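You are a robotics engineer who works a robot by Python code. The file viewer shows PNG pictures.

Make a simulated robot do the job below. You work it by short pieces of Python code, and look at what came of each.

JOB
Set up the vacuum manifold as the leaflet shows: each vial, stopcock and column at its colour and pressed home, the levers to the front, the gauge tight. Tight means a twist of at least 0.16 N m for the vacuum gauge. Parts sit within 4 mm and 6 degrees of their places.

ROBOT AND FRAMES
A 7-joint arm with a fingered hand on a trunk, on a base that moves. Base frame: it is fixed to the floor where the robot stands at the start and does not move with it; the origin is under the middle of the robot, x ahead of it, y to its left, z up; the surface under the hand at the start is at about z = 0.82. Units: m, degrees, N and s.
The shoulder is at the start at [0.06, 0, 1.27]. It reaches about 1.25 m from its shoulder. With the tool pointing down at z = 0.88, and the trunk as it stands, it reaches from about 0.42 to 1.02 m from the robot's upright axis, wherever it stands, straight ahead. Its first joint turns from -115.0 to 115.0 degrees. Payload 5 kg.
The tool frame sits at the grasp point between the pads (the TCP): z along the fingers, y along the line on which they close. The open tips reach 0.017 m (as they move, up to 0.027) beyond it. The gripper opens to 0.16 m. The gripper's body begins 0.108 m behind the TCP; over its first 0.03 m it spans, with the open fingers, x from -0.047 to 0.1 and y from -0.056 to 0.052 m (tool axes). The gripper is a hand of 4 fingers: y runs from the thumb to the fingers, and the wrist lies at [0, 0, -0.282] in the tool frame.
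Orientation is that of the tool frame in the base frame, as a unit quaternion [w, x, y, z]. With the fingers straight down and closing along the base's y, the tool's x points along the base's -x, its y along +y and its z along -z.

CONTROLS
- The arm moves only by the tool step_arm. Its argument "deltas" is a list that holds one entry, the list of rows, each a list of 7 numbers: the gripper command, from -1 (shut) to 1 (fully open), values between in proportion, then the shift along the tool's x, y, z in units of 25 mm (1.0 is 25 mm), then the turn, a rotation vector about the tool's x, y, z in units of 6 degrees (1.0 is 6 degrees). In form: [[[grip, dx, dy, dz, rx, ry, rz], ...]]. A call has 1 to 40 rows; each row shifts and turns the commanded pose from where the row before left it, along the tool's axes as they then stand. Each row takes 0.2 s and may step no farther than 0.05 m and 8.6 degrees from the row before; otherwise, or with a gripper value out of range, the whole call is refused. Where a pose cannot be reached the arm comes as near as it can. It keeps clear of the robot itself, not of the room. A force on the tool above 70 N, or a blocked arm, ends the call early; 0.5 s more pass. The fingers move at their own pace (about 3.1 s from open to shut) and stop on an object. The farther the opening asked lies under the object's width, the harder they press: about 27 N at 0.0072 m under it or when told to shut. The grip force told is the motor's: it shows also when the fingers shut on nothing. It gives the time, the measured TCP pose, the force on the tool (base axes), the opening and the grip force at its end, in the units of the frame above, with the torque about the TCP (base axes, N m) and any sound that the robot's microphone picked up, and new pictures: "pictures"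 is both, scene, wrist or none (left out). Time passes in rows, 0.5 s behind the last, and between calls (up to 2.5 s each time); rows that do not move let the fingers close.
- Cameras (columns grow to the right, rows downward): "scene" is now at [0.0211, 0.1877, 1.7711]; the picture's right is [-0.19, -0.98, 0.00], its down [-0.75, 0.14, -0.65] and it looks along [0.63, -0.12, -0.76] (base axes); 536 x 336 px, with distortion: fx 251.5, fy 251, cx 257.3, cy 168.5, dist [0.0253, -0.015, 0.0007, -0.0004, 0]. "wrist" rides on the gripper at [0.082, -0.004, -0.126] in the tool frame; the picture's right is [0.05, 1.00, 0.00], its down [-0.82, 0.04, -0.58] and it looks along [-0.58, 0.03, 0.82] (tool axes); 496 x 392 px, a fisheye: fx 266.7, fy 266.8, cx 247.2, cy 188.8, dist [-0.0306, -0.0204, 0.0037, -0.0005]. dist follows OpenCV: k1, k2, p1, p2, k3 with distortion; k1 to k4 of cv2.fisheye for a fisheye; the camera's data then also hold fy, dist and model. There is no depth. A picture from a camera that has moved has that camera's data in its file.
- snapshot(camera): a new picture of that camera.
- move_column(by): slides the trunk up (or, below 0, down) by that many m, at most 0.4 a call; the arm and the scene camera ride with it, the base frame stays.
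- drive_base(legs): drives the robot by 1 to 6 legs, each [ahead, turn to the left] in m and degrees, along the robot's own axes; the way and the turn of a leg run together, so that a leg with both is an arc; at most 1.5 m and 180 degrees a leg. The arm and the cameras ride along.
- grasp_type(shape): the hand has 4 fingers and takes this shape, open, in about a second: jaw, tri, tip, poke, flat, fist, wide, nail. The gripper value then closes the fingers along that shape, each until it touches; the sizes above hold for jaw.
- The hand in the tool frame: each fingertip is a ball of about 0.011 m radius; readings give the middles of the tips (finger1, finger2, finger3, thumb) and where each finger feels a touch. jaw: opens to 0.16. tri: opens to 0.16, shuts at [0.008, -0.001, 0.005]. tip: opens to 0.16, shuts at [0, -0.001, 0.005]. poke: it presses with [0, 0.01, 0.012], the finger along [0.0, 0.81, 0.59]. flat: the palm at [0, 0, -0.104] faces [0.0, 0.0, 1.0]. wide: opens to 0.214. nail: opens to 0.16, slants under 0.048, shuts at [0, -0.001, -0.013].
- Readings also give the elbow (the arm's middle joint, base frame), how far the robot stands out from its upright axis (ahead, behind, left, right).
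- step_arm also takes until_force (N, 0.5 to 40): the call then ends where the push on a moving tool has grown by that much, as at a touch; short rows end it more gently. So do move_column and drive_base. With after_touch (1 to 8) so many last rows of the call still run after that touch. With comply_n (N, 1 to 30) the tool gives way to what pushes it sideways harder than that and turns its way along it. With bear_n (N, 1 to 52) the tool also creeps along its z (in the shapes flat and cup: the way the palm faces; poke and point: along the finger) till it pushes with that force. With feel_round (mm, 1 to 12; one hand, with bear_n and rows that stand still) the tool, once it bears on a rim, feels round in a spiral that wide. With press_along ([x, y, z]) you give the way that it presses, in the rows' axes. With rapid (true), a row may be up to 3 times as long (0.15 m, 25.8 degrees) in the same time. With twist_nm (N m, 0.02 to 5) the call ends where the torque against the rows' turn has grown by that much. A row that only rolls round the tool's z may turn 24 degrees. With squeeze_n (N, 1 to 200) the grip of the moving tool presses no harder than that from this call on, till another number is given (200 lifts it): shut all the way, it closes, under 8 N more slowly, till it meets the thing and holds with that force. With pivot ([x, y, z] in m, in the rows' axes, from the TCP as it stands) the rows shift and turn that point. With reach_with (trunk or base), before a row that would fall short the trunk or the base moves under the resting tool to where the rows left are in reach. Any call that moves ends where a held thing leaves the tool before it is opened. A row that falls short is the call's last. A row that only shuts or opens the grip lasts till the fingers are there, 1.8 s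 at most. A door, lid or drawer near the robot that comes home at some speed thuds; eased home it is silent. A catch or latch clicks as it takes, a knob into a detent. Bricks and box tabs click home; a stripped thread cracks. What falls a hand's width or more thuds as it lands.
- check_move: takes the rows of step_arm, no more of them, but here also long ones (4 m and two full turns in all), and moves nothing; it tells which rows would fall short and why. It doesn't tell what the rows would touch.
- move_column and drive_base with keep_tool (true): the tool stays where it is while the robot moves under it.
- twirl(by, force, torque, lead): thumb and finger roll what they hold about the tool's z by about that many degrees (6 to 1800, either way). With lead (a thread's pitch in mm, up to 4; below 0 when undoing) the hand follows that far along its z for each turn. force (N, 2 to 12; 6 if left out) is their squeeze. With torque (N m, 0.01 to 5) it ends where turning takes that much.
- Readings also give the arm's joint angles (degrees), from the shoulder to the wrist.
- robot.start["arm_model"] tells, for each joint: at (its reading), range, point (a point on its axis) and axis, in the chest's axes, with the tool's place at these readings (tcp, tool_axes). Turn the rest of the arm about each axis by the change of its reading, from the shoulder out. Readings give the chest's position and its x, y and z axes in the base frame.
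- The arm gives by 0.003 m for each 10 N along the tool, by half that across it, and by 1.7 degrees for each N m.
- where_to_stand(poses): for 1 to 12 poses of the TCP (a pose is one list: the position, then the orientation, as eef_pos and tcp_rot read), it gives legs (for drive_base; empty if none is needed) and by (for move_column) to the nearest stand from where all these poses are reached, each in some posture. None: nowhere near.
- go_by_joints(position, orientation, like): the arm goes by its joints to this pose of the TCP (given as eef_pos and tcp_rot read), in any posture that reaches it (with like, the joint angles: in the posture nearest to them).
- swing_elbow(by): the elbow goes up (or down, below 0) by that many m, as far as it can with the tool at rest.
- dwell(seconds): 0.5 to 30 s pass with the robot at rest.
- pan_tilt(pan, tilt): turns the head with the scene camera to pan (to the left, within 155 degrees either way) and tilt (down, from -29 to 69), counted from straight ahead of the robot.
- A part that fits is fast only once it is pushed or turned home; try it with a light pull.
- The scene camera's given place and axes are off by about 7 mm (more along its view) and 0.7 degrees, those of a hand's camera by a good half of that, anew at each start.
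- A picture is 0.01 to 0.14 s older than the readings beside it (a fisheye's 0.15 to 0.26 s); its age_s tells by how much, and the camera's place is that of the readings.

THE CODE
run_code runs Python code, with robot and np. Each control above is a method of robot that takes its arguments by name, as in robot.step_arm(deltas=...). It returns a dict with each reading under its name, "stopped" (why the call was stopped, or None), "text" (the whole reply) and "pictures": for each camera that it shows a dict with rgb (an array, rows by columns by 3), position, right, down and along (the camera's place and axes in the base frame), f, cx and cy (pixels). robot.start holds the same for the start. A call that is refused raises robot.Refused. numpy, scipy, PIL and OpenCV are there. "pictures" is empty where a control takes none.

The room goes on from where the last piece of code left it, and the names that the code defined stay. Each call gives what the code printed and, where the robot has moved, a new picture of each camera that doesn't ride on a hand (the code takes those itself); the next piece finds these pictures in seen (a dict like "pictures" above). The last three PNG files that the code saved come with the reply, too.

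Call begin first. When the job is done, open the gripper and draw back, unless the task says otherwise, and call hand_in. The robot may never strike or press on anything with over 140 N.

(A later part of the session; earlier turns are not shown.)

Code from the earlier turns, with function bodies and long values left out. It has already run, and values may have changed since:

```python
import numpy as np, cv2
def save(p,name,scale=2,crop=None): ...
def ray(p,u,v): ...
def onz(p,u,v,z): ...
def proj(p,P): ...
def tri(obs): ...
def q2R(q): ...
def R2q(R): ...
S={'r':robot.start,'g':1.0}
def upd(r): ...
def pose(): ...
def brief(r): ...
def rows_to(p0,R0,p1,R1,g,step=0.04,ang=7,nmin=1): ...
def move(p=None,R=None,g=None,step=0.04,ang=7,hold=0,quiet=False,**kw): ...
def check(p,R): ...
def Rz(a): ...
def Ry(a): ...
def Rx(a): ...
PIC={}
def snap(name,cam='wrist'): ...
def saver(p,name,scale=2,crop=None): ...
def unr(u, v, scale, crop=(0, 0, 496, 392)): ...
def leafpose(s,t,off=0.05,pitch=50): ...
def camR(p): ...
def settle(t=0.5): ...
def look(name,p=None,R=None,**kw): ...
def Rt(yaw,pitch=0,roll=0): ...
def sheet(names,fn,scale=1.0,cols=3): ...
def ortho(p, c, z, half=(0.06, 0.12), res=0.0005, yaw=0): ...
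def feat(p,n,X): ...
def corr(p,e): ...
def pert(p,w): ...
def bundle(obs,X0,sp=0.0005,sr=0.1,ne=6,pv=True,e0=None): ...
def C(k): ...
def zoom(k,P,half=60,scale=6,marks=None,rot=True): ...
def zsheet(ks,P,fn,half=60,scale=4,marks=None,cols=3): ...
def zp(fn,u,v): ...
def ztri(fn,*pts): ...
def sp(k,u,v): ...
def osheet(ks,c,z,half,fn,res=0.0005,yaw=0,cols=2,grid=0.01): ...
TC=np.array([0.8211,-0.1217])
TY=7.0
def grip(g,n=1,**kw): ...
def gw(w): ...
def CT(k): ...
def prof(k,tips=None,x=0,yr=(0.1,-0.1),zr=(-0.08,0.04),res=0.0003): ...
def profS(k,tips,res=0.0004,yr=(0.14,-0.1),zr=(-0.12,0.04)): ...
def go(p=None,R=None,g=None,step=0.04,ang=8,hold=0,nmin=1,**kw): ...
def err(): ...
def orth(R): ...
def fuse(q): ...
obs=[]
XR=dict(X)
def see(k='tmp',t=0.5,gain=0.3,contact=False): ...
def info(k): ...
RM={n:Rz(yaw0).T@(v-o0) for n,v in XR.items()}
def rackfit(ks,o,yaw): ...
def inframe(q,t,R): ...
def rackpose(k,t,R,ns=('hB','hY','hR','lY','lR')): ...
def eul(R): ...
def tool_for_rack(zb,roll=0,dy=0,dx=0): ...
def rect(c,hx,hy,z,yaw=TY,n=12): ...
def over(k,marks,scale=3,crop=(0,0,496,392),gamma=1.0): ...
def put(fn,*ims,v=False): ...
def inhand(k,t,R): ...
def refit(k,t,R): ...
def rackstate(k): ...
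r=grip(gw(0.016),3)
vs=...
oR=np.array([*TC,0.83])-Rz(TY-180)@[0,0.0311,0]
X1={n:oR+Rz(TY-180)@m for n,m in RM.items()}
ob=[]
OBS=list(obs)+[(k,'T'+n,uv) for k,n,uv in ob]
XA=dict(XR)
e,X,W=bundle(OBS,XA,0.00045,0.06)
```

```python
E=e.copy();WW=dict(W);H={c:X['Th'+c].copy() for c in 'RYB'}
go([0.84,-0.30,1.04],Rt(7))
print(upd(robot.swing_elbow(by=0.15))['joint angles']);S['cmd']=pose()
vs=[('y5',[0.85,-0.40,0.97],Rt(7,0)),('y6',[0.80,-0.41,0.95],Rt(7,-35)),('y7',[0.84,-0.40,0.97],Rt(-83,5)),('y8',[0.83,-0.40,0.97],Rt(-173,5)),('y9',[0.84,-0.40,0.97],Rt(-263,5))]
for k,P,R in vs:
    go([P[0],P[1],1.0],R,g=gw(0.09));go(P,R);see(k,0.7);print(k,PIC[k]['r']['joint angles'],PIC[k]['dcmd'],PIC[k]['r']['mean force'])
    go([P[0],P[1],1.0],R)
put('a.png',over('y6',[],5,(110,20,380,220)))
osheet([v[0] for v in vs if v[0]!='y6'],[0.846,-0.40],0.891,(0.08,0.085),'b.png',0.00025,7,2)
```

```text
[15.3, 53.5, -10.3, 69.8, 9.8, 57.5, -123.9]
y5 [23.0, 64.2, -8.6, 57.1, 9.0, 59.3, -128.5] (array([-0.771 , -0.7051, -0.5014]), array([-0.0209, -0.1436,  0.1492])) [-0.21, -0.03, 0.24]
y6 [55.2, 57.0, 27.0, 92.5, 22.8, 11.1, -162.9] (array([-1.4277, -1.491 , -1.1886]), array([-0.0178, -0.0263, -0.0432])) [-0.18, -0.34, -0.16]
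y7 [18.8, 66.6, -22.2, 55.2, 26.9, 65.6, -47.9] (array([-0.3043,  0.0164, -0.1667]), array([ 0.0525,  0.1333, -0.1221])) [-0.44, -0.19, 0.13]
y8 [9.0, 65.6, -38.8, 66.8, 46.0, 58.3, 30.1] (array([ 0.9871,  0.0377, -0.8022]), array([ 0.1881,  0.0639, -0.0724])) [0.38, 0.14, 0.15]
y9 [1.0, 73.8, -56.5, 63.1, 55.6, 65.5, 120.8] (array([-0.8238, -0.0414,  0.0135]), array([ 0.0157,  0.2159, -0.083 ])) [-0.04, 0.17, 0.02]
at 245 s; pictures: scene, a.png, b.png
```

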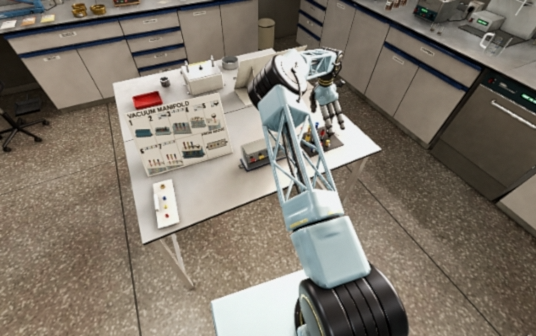

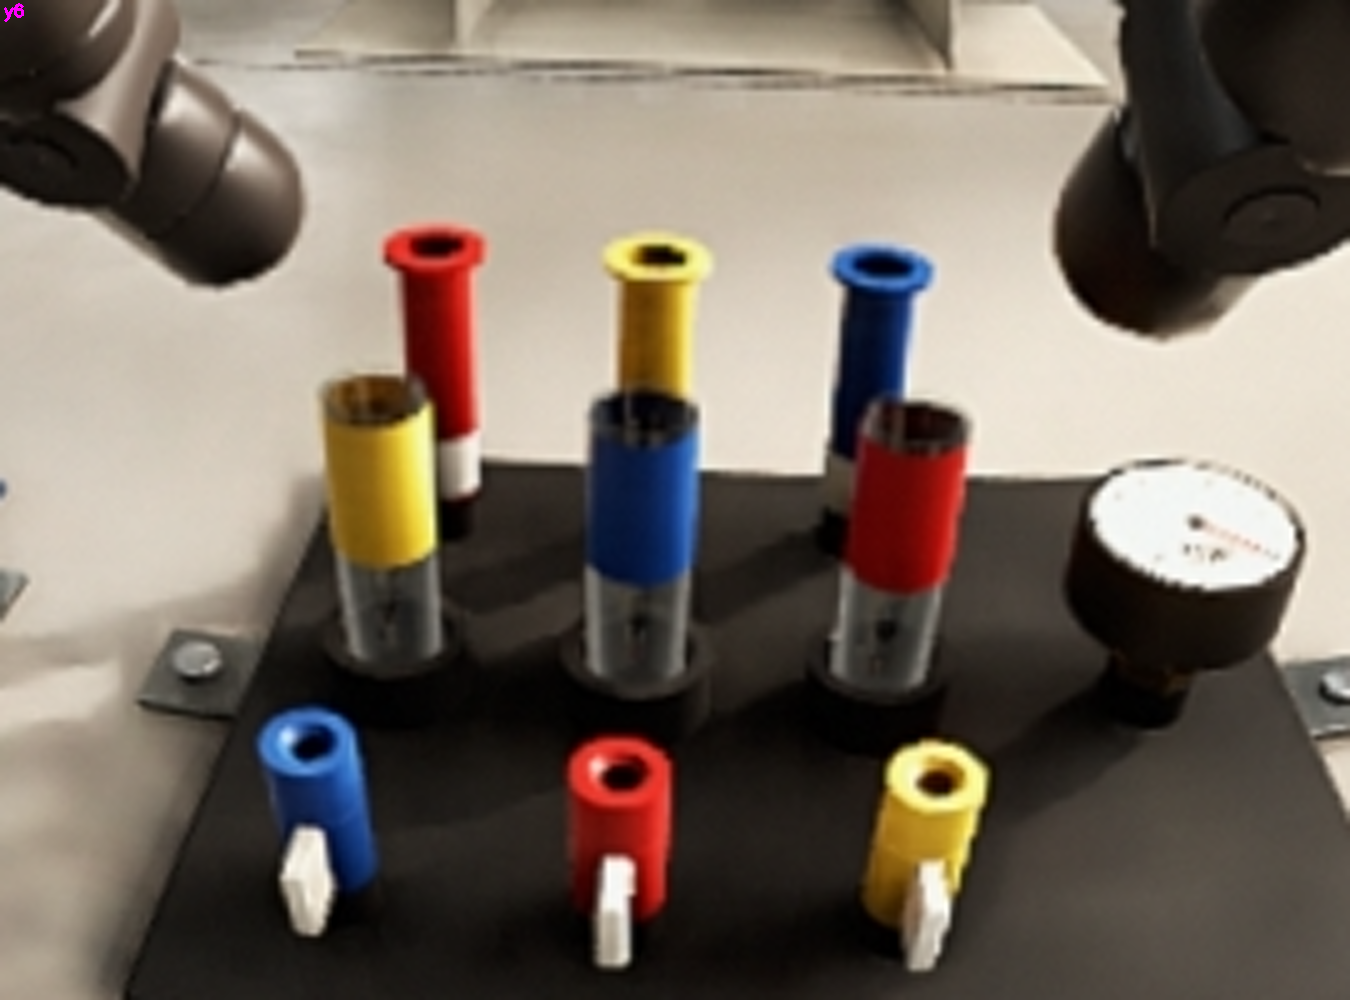

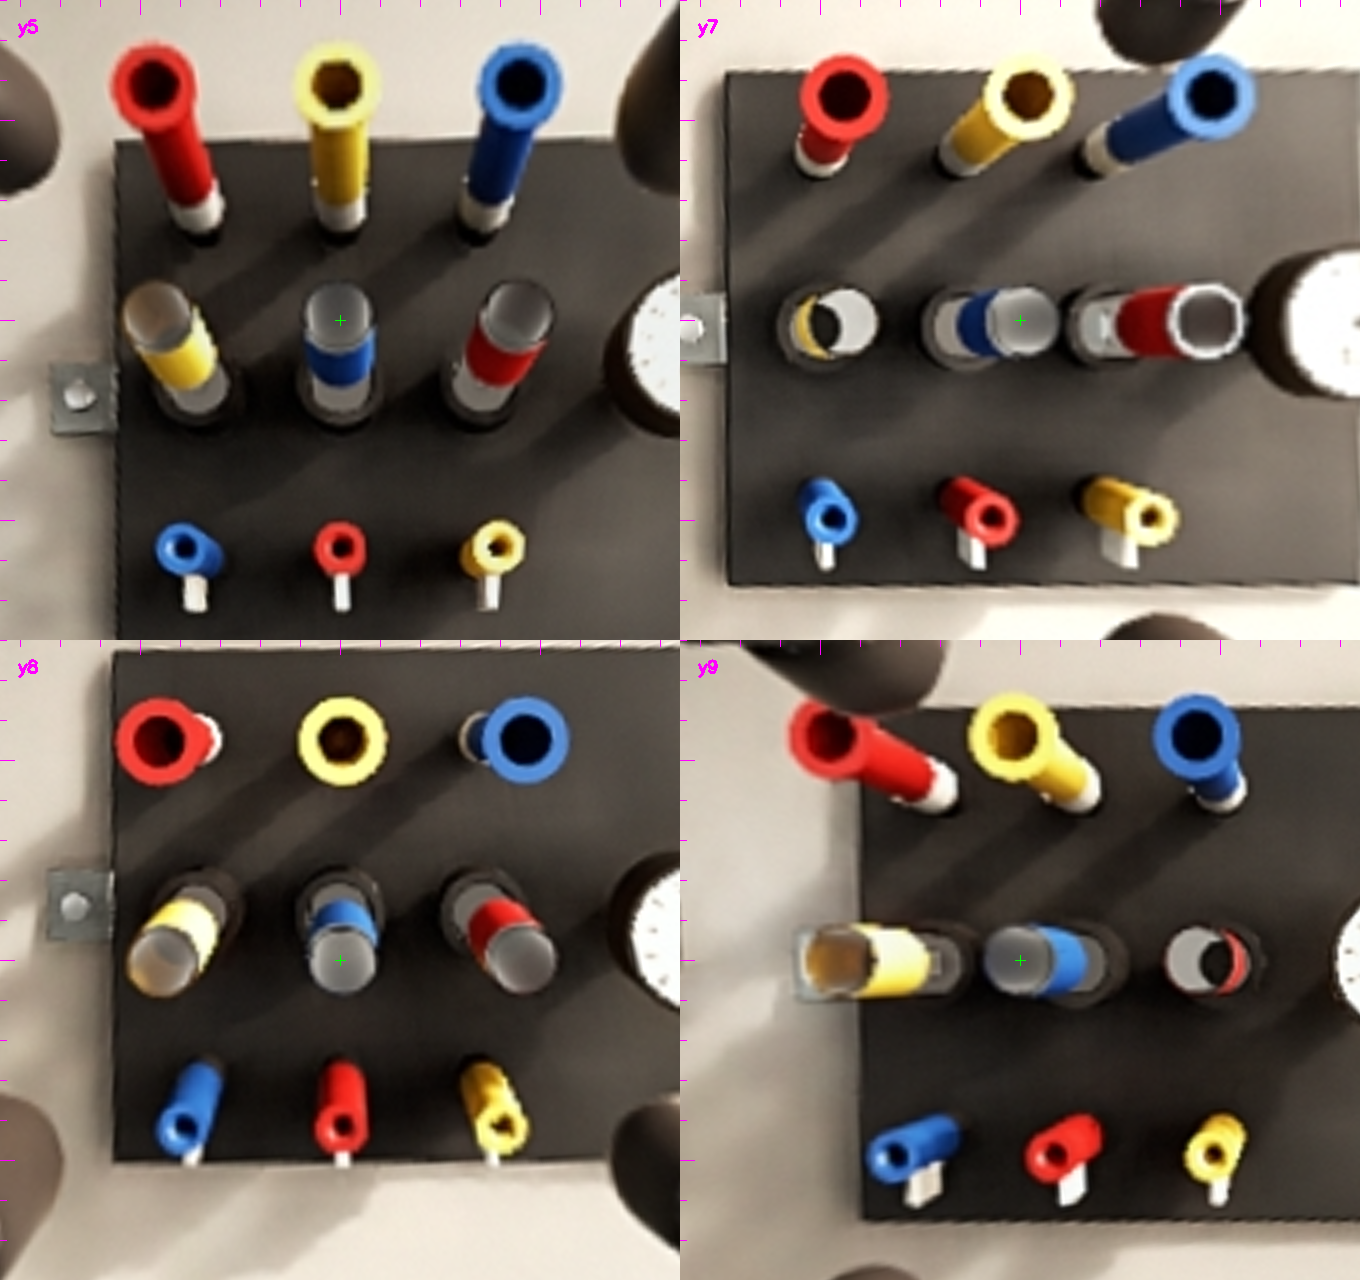

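```python
V0=np.array([0.8465,-0.3999]);ey=Rz(7)[:2,1];ex=Rz(7)[:2,0]
VP=dict(Y=V0+0.045*ey,B=V0,R=V0-0.045*ey)
def circ(c,r,axis=(0,0,1),n=40):
    a=np.array(axis,float);a/=np.linalg.norm(a);u=np.cross(a,[0.3,1,0.1]);u/=np.linalg.norm(u);v=np.cross(a,u);t=np.linspace(0,2*np.pi,n)
    return np.array(c)+r*(np.outer(np.cos(t),u)+np.outer(np.sin(t),v))
PC=np.array([0,-0.001,0.0048])
def at(P,R): return np.array(P)-R@PC
R=Rt(-263);Pv=np.array([*VP['Y'],0.885])
go(at(Pv+[0,0,0.035],R),R,g=gw(0.027),hold=3);see('v0');info('v0')
go(at(Pv,R),R,step=0.004,until_force=2.5);see('v1');info('v1')
cr=(160,110,330,250)
put('a.png',*[over(k,[circ([*VP['Y'],0.892],0.0085)],4,cr) for k in ['v0','v1']])
```

```text
v0 T [ 0.8396 -0.3549  0.9239] d [-0.6  0.7 -1.4] [ 0.    0.   -0.01] F [-0.35, 0.16, -0.16] M [0.03, 0.01, 0.01] op 0.0274 ff 0.1 tips [-0.0003, 0.0243, 0.0065] [0.0001, -0.0267, 0.0039] {}
v1 T [ 0.8396 -0.3553  0.8907] d [-0.7  0.1  1.4] [ 0.13  0.01 -0.01] F [-0.1, 0.44, -0.04] M [0.03, 0.03, -0.03] op 0.0271 ff 0.0 tips [-0.0003, 0.0243, 0.0065] [-0.0002, -0.0267, 0.0038] {}
at 250 s; pictures: scene, a.png
```

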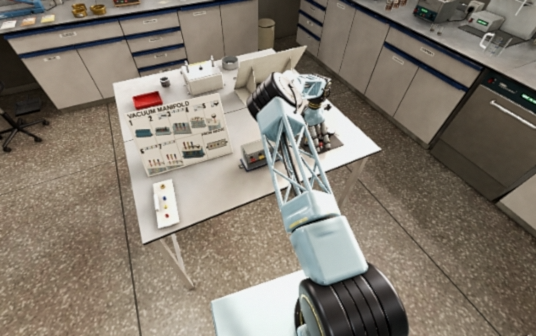

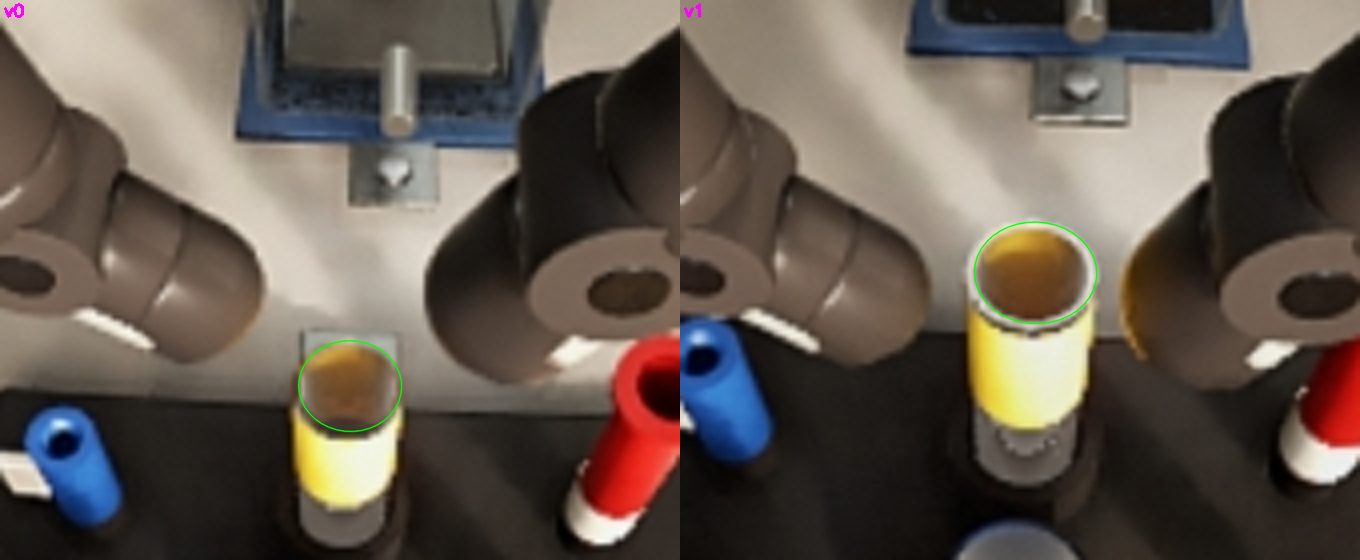

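```python
r=grip(gw(0.008),4,squeeze_n=12);see('v2');info('v2');print(PIC['v2']['r']['fingertips'])
r=go(S['cmd'][0]+[0,0,0.03],step=0.003,until_force=6);see('v3');info('v3')
r=go(S['cmd'][0]+[0,0,0.08],step=0.015);see('v4');info('v4')
cr=(190,70,300,220)
put('a.png',*[over(k,[],4,cr) for k in ['v2','v3','v4']])
```

```text
v2 T [ 0.8395 -0.3553  0.8908] d [-0.5  0.1  1. ] [ 0.09  0.01 -0.01] F [0.31, -0.11, -0.04] M [0.02, 0.0, 0.01] op 0.0153 ff 11.8 tips [-0.0003, 0.0156, 0.0056] [0.0006, -0.0184, 0.0031] {'touch': [None, [-0.0001, 0.008, 0.0055], None, [0.0002, -0.0093, 0.0038]]}
[[0.0306, 0.1016, 0.0012], [-0.0003, 0.0156, 0.0056], [-0.0301, 0.098, 0.0026], [0.0006, -0.0184, 0.0031]]
v3 T [ 0.8392 -0.3557  0.9198] d [-0.8 -0.7 -1.2] [-0.02 -0.04 -0.17] F [-0.41, 0.2, -0.37] M [-0.02, 0.04, -0.02] op 0.0153 ff 12.1 tips [-0.0003, 0.0156, 0.0056] [0.0006, -0.0184, 0.0031] {'touch': [None, [0.0005, 0.0076, 0.0059], None, [0.0, -0.0093, 0.0039]]}
v4 T [ 0.8392 -0.356   1.0006] d [-0.4 -0.8  0.7] [-0.06 -0.01 -0.06] F [-0.52, 0.14, 0.04] M [-0.03, 0.01, -0.01] op 0.0153 ff 12.1 tips [-0.0003, 0.0156, 0.0056] [0.0006, -0.0184, 0.0031] {'touch': [None, [-0.0005, 0.0076, 0.0049], None, [0.0002, -0.0095, 0.0044]]}
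at 257 s; pictures: scene, a.png
```

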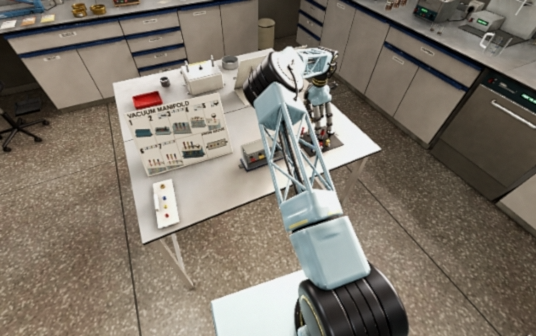

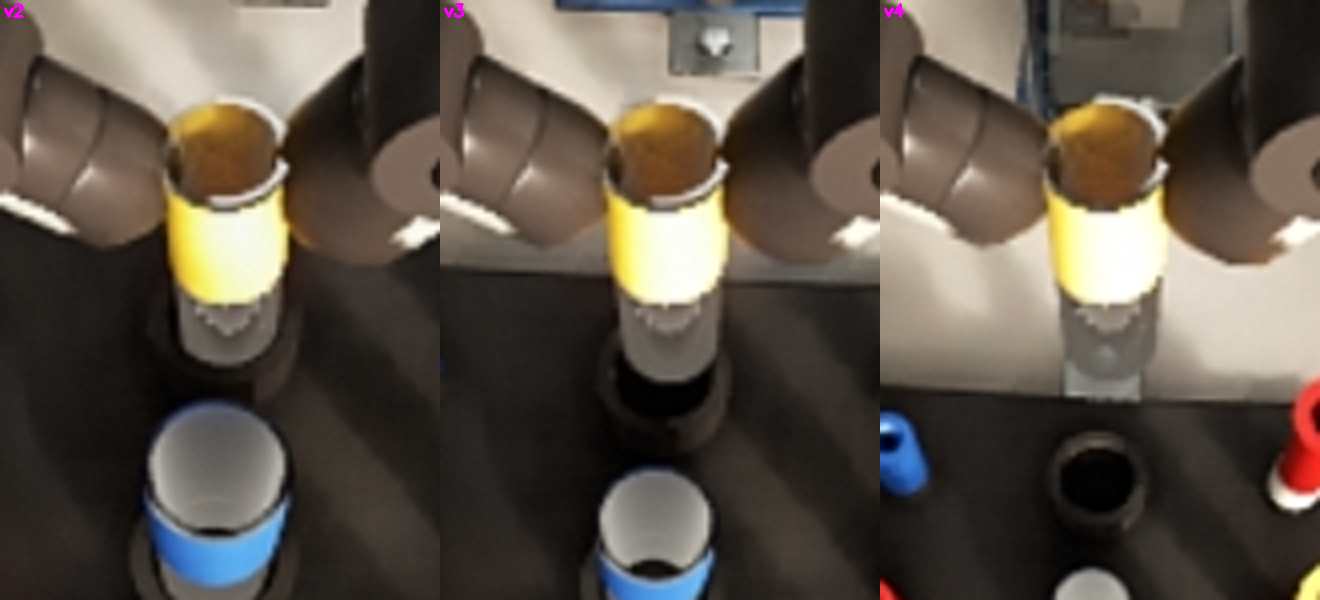

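```python
def overT(k,marks,scale=8,crop=(210,85,280,205),gamma=1.0):
    q=CT(k);im=cv2.resize(np.ascontiguousarray(q['rgb'][crop[1]:crop[3],crop[0]:crop[2]]),None,fx=scale,fy=scale,interpolation=cv2.INTER_CUBIC)
    if gamma!=1: im=(255*(im/255.)**gamma).astype(np.uint8)
    cols=[(0,255,0),(255,0,255),(0,255,255),(255,128,0)]
    for i,m in enumerate(marks):
        uv=(proj(q,np.array(m,float))-crop[:2]+.5)*scale-.5
        if uv.ndim==1: cv2.circle(im,tuple(np.round(uv*16).astype(int)),2*16,cols[i%4],-1,cv2.LINE_AA,4)
        else: cv2.polylines(im,[np.round(uv*16).astype(np.int32)],False,cols[i%4],1,cv2.LINE_AA,4)
    im=np.ascontiguousarray(im[::-1,::-1]);cv2.putText(im,k,(4,16),0,0.55,(255,0,255),2);return im
T=PIC['v2']['T'];top=T[1].T@(np.array([*VP['Y'],0.892])-T[0]);ax=T[1].T@[0,0,-1.];print(top,ax)
mk=lambda top,ax,Ls,r=0.009:[circ(top+ax*l,r,ax) for l in Ls]
put('a.png',overT('v3',mk(top,ax,[0,0.03,0.06,0.066])),overT('v3',[]),overT('v4',[]))
```

```text
[ 0.0002 -0.0015 -0.0012] [0.0023 0.0001 1.    ]
at 257 s; pictures: a.png
```

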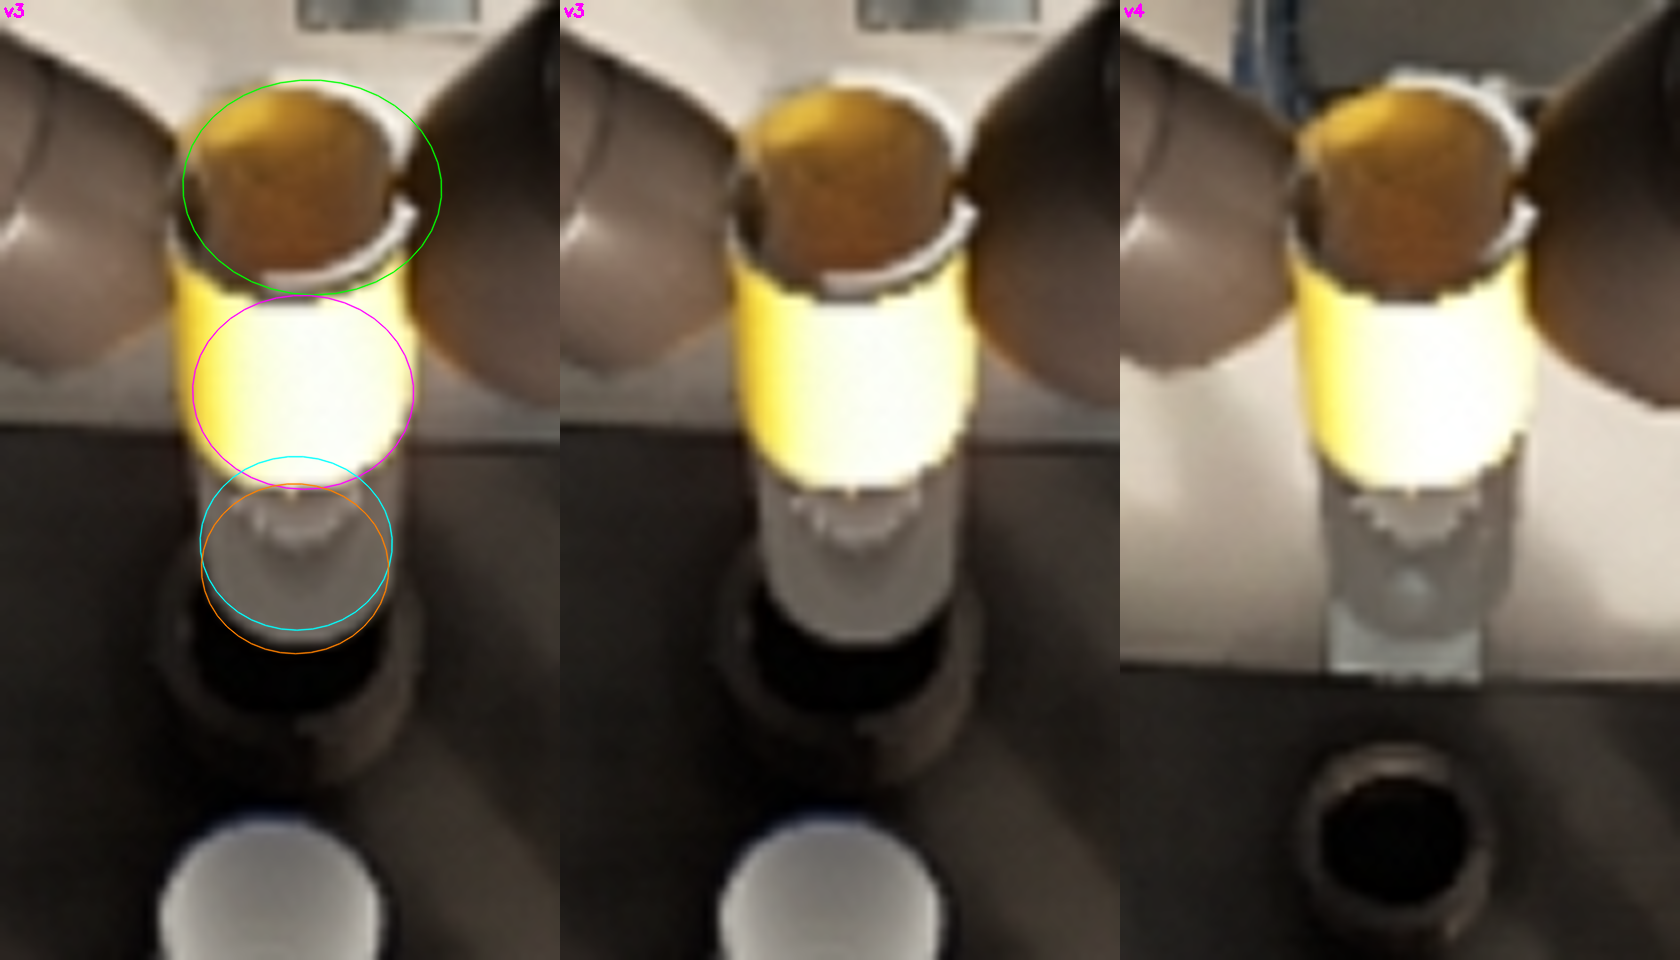

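```python
vb=np.array([0.0003,-0.0015,0.063]);vax=np.array([0.0023,-0.019,1.0]);vax/=np.linalg.norm(vax)
go([0.83,-0.33,1.04],step=0.02)
go([0.82,-0.25,1.04],Rt(-130),step=0.02)
go([0.82,-0.10,1.04],Rt(7),step=0.02);see('v5');info('v5');print(PIC['v5']['r']['joint angles'])
def holes(k):
    out=[]
    for n in ['hR','hY','hB','lR','lY','lB']:
        Xn=X['T'+n];Y,a=feat(C(k),n,Xn);Y,a=feat(C(k),n,Y);out.append((n,np.round((Y-Xn)[:2]*1000,1).tolist(),int(a)))
    print(k,out)
holes('v5')
R=Rt(7,0,1.1)
go(H['Y']+[0,0,0.03]-R@vb,R,step=0.01,until_force=3);see('v6');info('v6');holes('v6')
T=PIC['v6']['T'];print(T[0]+T[1]@vb-H['Y'])
put('a.png',overT('v5',[circ(vb,0.009,vax)]),overT('v6',[circ(vb,0.009,vax)],crop=(210,60,280,180)))
sheet(['v6'],'b.png',2.5,1)
```

```text
v5 T [ 0.8198 -0.0997  1.0403] d [-0.4  0.5  0.5] [0.03 0.22 0.16] F [0.24, -0.23, -0.23] M [0.01, 0.02, -0.06] op 0.0153 ff 12.1 tips [-0.0003, 0.0156, 0.0056] [0.0006, -0.0184, 0.0031] {'touch': [None, [-0.0004, 0.0085, 0.0054], None, [0.0, -0.0089, 0.0039]]}
[6.4, 45.8, -1.7, 84.5, 1.5, 49.9, -105.6]
v5 [('hR', [-0.4, -0.2], 279), ('hY', [-0.4, -0.3], 285), ('hB', [-0.5, -0.2], 293), ('lR', [0.3, -0.1], 351), ('lY', [0.1, -0.1], 354), ('lB', [0.1, -0.3], 344)]
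v6 T [ 0.8157 -0.0908  0.9565] d [-0.6 -0.6 -0.7] [-0.09 -0.14  0.03] F [-0.27, 0.2, -0.25] M [0.02, -0.02, 0.01] op 0.0153 ff 11.7 tips [-0.0003, 0.0156, 0.0056] [0.0006, -0.0184, 0.0031] {'touch': [None, [-0.0004, 0.0078, 0.0053], None, [-0.0004, -0.0092, 0.0033]]}
v6 [('hR', [-0.6, 0.1], 281), ('hY', [-2.6, -0.0], 222), ('hB', [-0.8, 0.0], 289), ('lR', [-0.5, 0.1], 311), ('lY', [-0.5, 0.2], 303), ('lB', [-0.5, -0.1], 319)]
[-0.0002 -0.0005  0.0296]
at 271 s; pictures: scene, a.png, b.png
```

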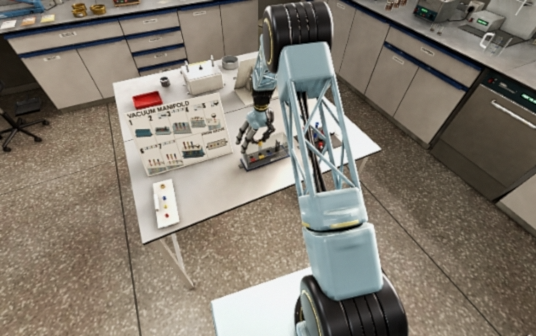

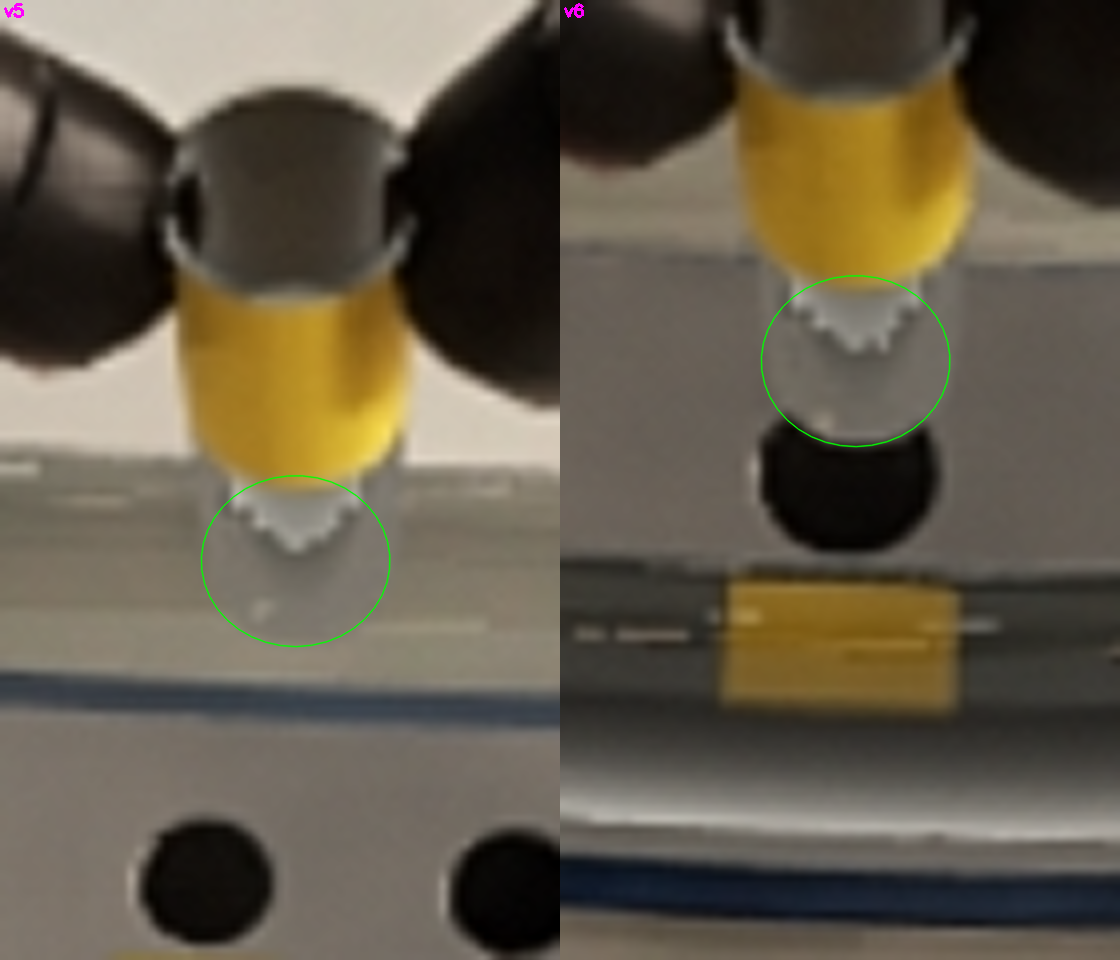

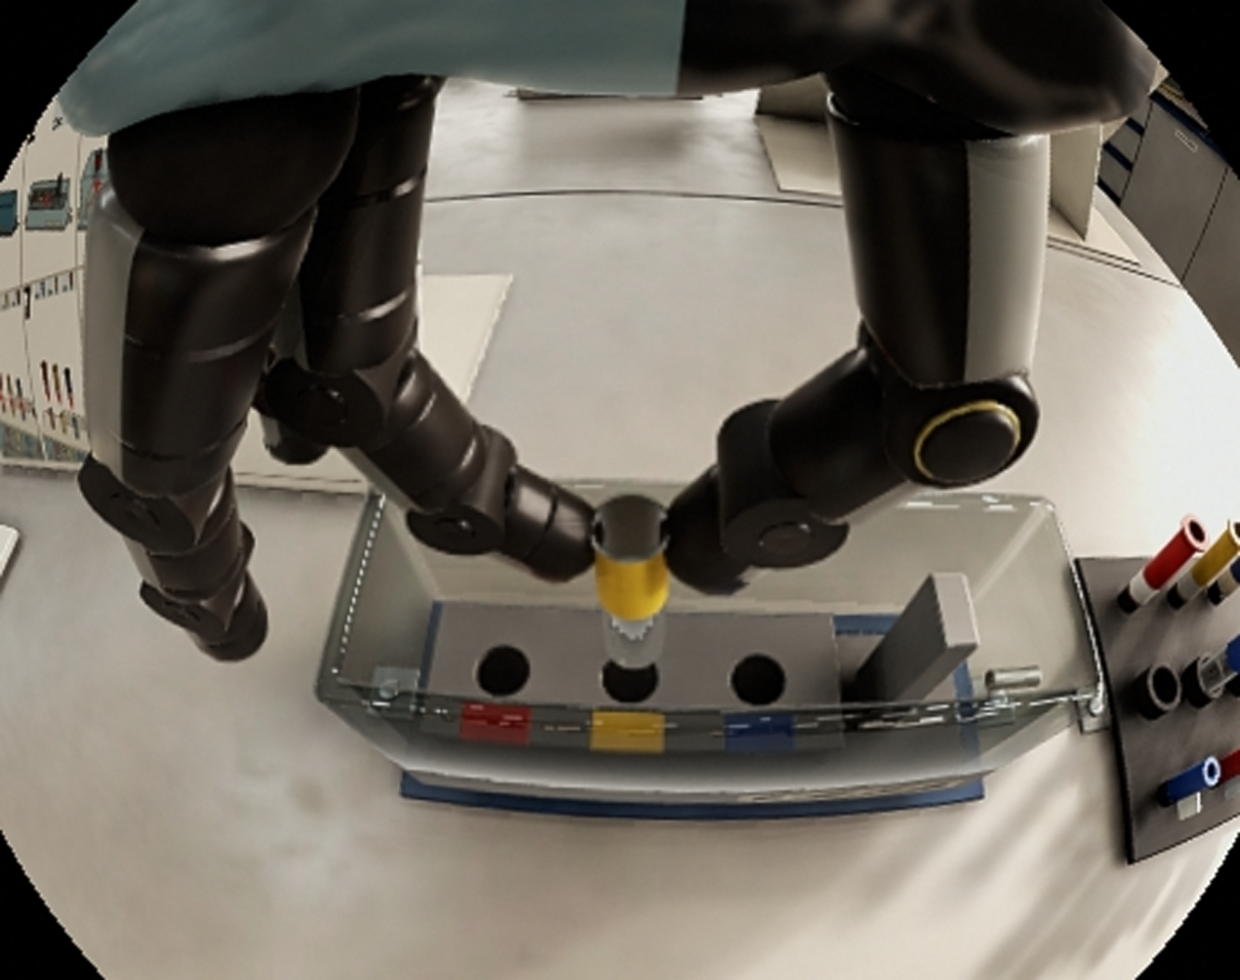

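```python
Hy=H['Y']+[-0.0006,0.0001,0]
go(Hy+[0,0,0.003]-R@vb,R,step=0.004,until_force=2);see('v7');info('v7');holes('v7')
T=PIC['v7']['T'];print(T[0]+T[1]@vb-Hy)
r=go(Hy+[0,0,-0.008]-R@vb,R,step=0.001,until_force=2);see('v8',contact=True);info('v8');holes('v8')
T=PIC['v8']['T'];print(T[0]+T[1]@vb-Hy)
put('a.png',*[overT(k,[circ(vb,0.009,vax)],crop=(210,75,280,205)) for k in ['v7','v8']])
```

```text
v7 T [ 0.8157 -0.09    0.9301] d [0.2 0.6 0.4] [-0.07 -0.19  0.  ] F [0.15, -0.15, 0.09] M [-0.02, -0.01, 0.03] op 0.0153 ff 12.4 tips [-0.0003, 0.0156, 0.0056] [0.0006, -0.0184, 0.0031] {'touch': [None, [-0.0001, 0.0079, 0.0052], None, [0.0008, -0.0092, 0.0044]]}
v7 [('hR', [1.4, 0.5], 232), ('hY', [8.4, 0.9], 514), ('hB', [1.2, 0.4], 239), ('lR', [-0.2, 0.4], 326), ('lY', [-0.1, 0.4], 311), ('lB', [-0.2, 0.3], 330)]
[0.0003 0.0003 0.0032]
v8 T [ 0.8151 -0.0893  0.9202] d [-0.4  1.1  1.3] [-0.11 -0.23  0.04] F [-0.05, 0.1, 0.58] M [0.0, 0.0, 0.03] op 0.0153 ff 11.9 tips [-0.0003, 0.0156, 0.0056] [0.0006, -0.0184, 0.0031] {'touch': [None, [-0.0006, 0.0084, 0.0052], None, [0.0003, -0.0091, 0.0048]]}
v8 [('hR', [2.7, 0.7], 200), ('hY', [8.0, 2.4], 549), ('hB', [2.6, 0.0], 198), ('lR', [-0.1, 0.2], 327), ('lY', [-0.3, 0.1], 323), ('lB', [-0.2, -0.2], 347)]
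[-0.0002  0.001  -0.0067]
at 277 s; pictures: scene, a.png
```

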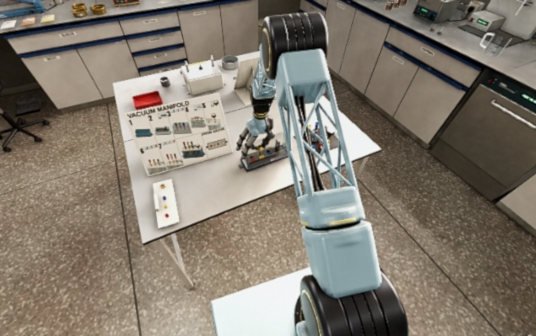

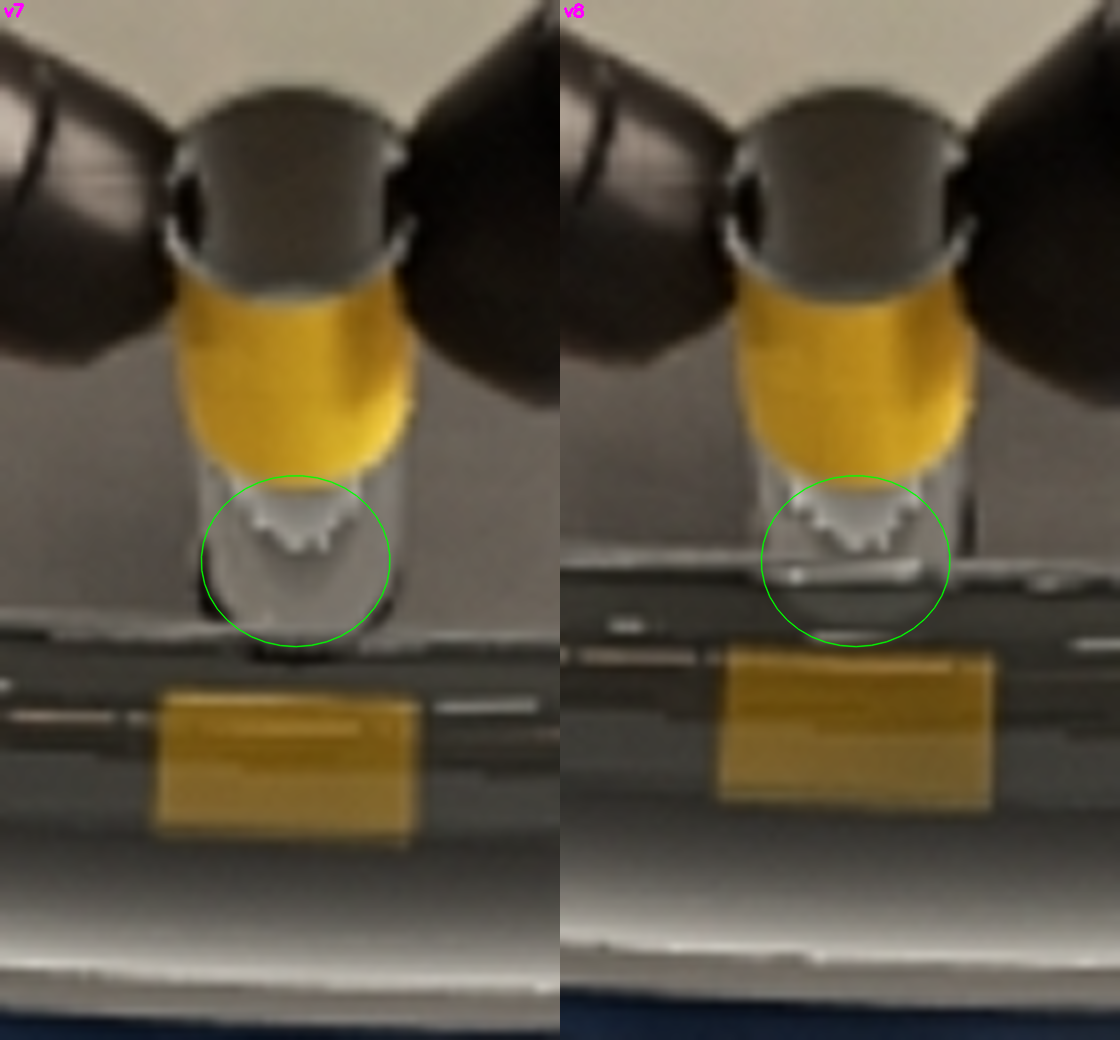

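```python
r=go(Hy+[0,-0.0002,-0.032]-R@vb,R,step=0.001,until_force=2.5);see('v9',contact=True);info('v9');print(r['text'])
T=PIC['v9']['T'];print(T[0]+T[1]@vb-Hy)
put('a.png',*[overT(k,[circ(vb,0.009,vax)],crop=(210,75,280,205)) for k in ['v8','v9']]);sheet(['v9'],'b.png',2.5,1)
```

```text
STOPPED: stopped in row 11: the force on the tool changed by as much as was asked; the commanded pose now lies on the row's line, as far along as the tool got
v9 T [ 0.8148 -0.0884  0.9109] d [-0.4  0.   0.2] [-0.19 -0.04 -0.01] F [-0.33, 1.44, 0.04] M [-0.01, 0.0, 0.01] op 0.0153 ff 12.5 tips [-0.0003, 0.0156, 0.0056] [0.0006, -0.0184, 0.0031] {'touch': [[0.03, 0.0817, -0.0128], [0.0003, 0.0072, 0.0044], [-0.0299, 0.0827, -0.0116], [0.0008, -0.0089, 0.0038]]}
time_s: 279.4
eef_pos: [0.8152, -0.0884, 0.9107]
tcp_rot: [0.001, -0.062, 0.998, 0.009]
force: [-0.2, 1.8, -0.4]
wrist_torque: [-0.03, 0.01, 0.01]
opening: 0.0153
finger_force: 12.5
shape: tip
fingertips: [[0.0295, 0.0951, 0.0049], [-0.0003, 0.0156, 0.0056], [-0.0299, 0.0972, 0.0041], [0.0006, -0.0184, 0.0031]]
touch: [[0.0303, 0.0827, -0.0124], [0.0004, 0.0074, 0.0052], [-0.0301, 0.0832, -0.0121], [0.0002, -0.0087, 0.0038]]
joint angles: [6.4, 55.2, -1.0, 85.3, 2.8, 39.6, -106.2]
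elbow: [0.4942, -0.0513, 1.5236]
joints allow a turn about the tool's z of: [320.0, -110.0]
trunk travel left (down, up): [-0.626, 0.364]
robot x, y, heading: [-0.002, -0.0008, 0.1]
stands out: [0.876, 0.31, 0.35, 0.35]
chest position: [-0.0008, -0.0005, 1.2703]
chest axes: [[1.0, 0.0, -0.0002], [0.0, 1.0, -0.0001], [0.0002, 0.0001, 1.0]]
head pan, tilt: [-18.0, 50.0]
stopped in row 11: the force on the tool changed by as much as was asked; the commanded pose now lies on the row's line, as far along as the tool got
[-0.0005  0.0017 -0.016 ]
at 280 s; pictures: scene, a.png, b.png
```

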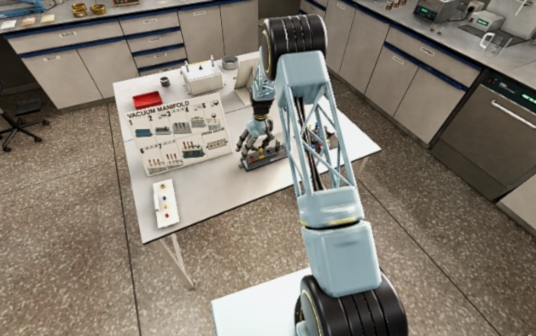

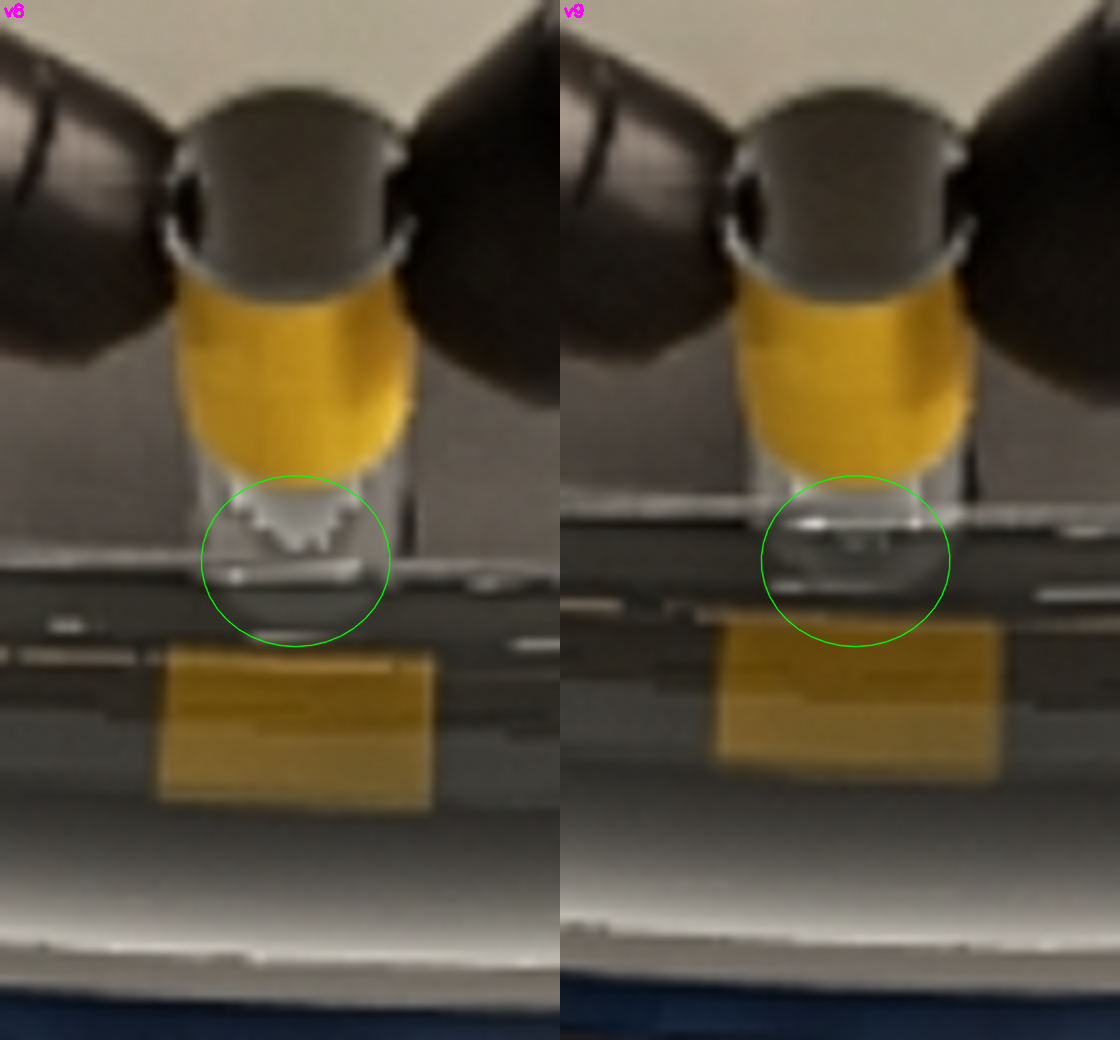

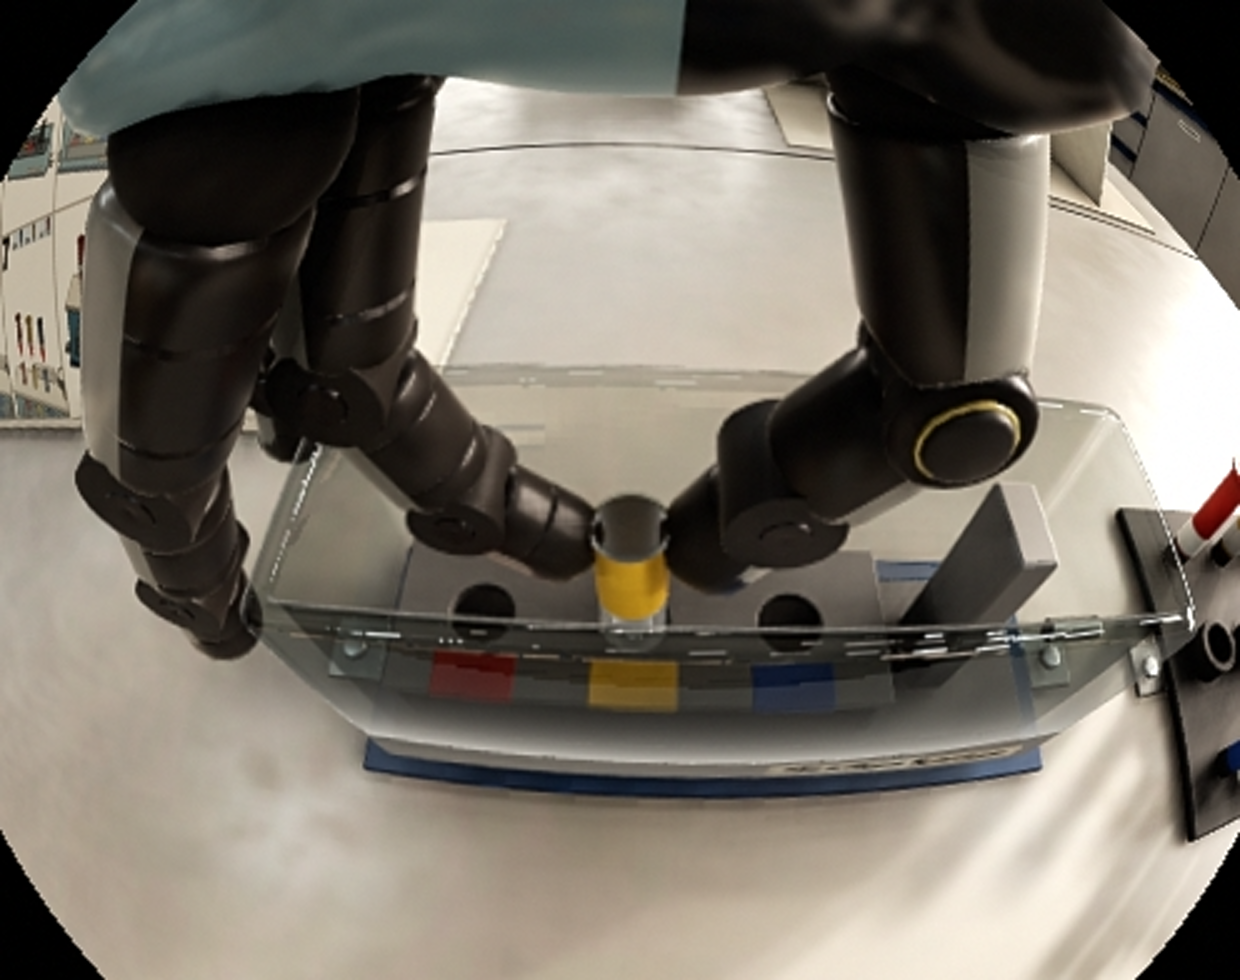

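```python
r=grip(gw(0.025),3);print(r['text'][-400:]);see('v10',contact=True);info('v10')
go(S['cmd'][0]+[0,0,0.05],step=0.008,until_force=4);see('v11');info('v11')
c=[*Hy[:2]]
put('a.png',over('v10',[circ(c+[0.90],0.009)],8,(210,75,280,205)),over('v11',[circ(c+[0.90],0.009)],8,(210,75,280,205)))
```

```text
1.0, 85.3, 2.8, 39.6, -106.2]
elbow: [0.4942, -0.0513, 1.5236]
joints allow a turn about the tool's z of: [320.0, -110.0]
trunk travel left (down, up): [-0.626, 0.364]
robot x, y, heading: [-0.002, -0.0008, 0.1]
stands out: [0.876, 0.31, 0.35, 0.35]
chest position: [-0.0009, -0.0005, 1.2703]
chest axes: [[1.0, 0.0, -0.0001], [0.0, 1.0, -0.0001], [0.0001, 0.0001, 1.0]]
head pan, tilt: [-18.0, 50.0]
v10 T [ 0.8149 -0.0885  0.9111] d [-0.3 -0.1  0.4] [-0.12 -0.06 -0.02] F [0.13, 0.84, 0.66] M [0.03, 0.03, 0.01] op 0.023 ff 0.0 tips [-0.0005, 0.0207, 0.0058] [0.0003, -0.0243, 0.0038] {'touch': [None, None, [-0.0291, 0.0829, -0.0125], None]}
v11 T [ 0.8155 -0.0894  0.9604] d [ 0.6 -1.7 -0.6] [-0.15 -0.05 -0.1 ] F [0.27, -0.08, -0.22] M [0.04, 0.0, 0.03] op 0.025 ff 0.2 tips [-0.0007, 0.0222, 0.006] [0.0003, -0.025, 0.0041] {}
at 285 s; pictures: scene, a.png
```

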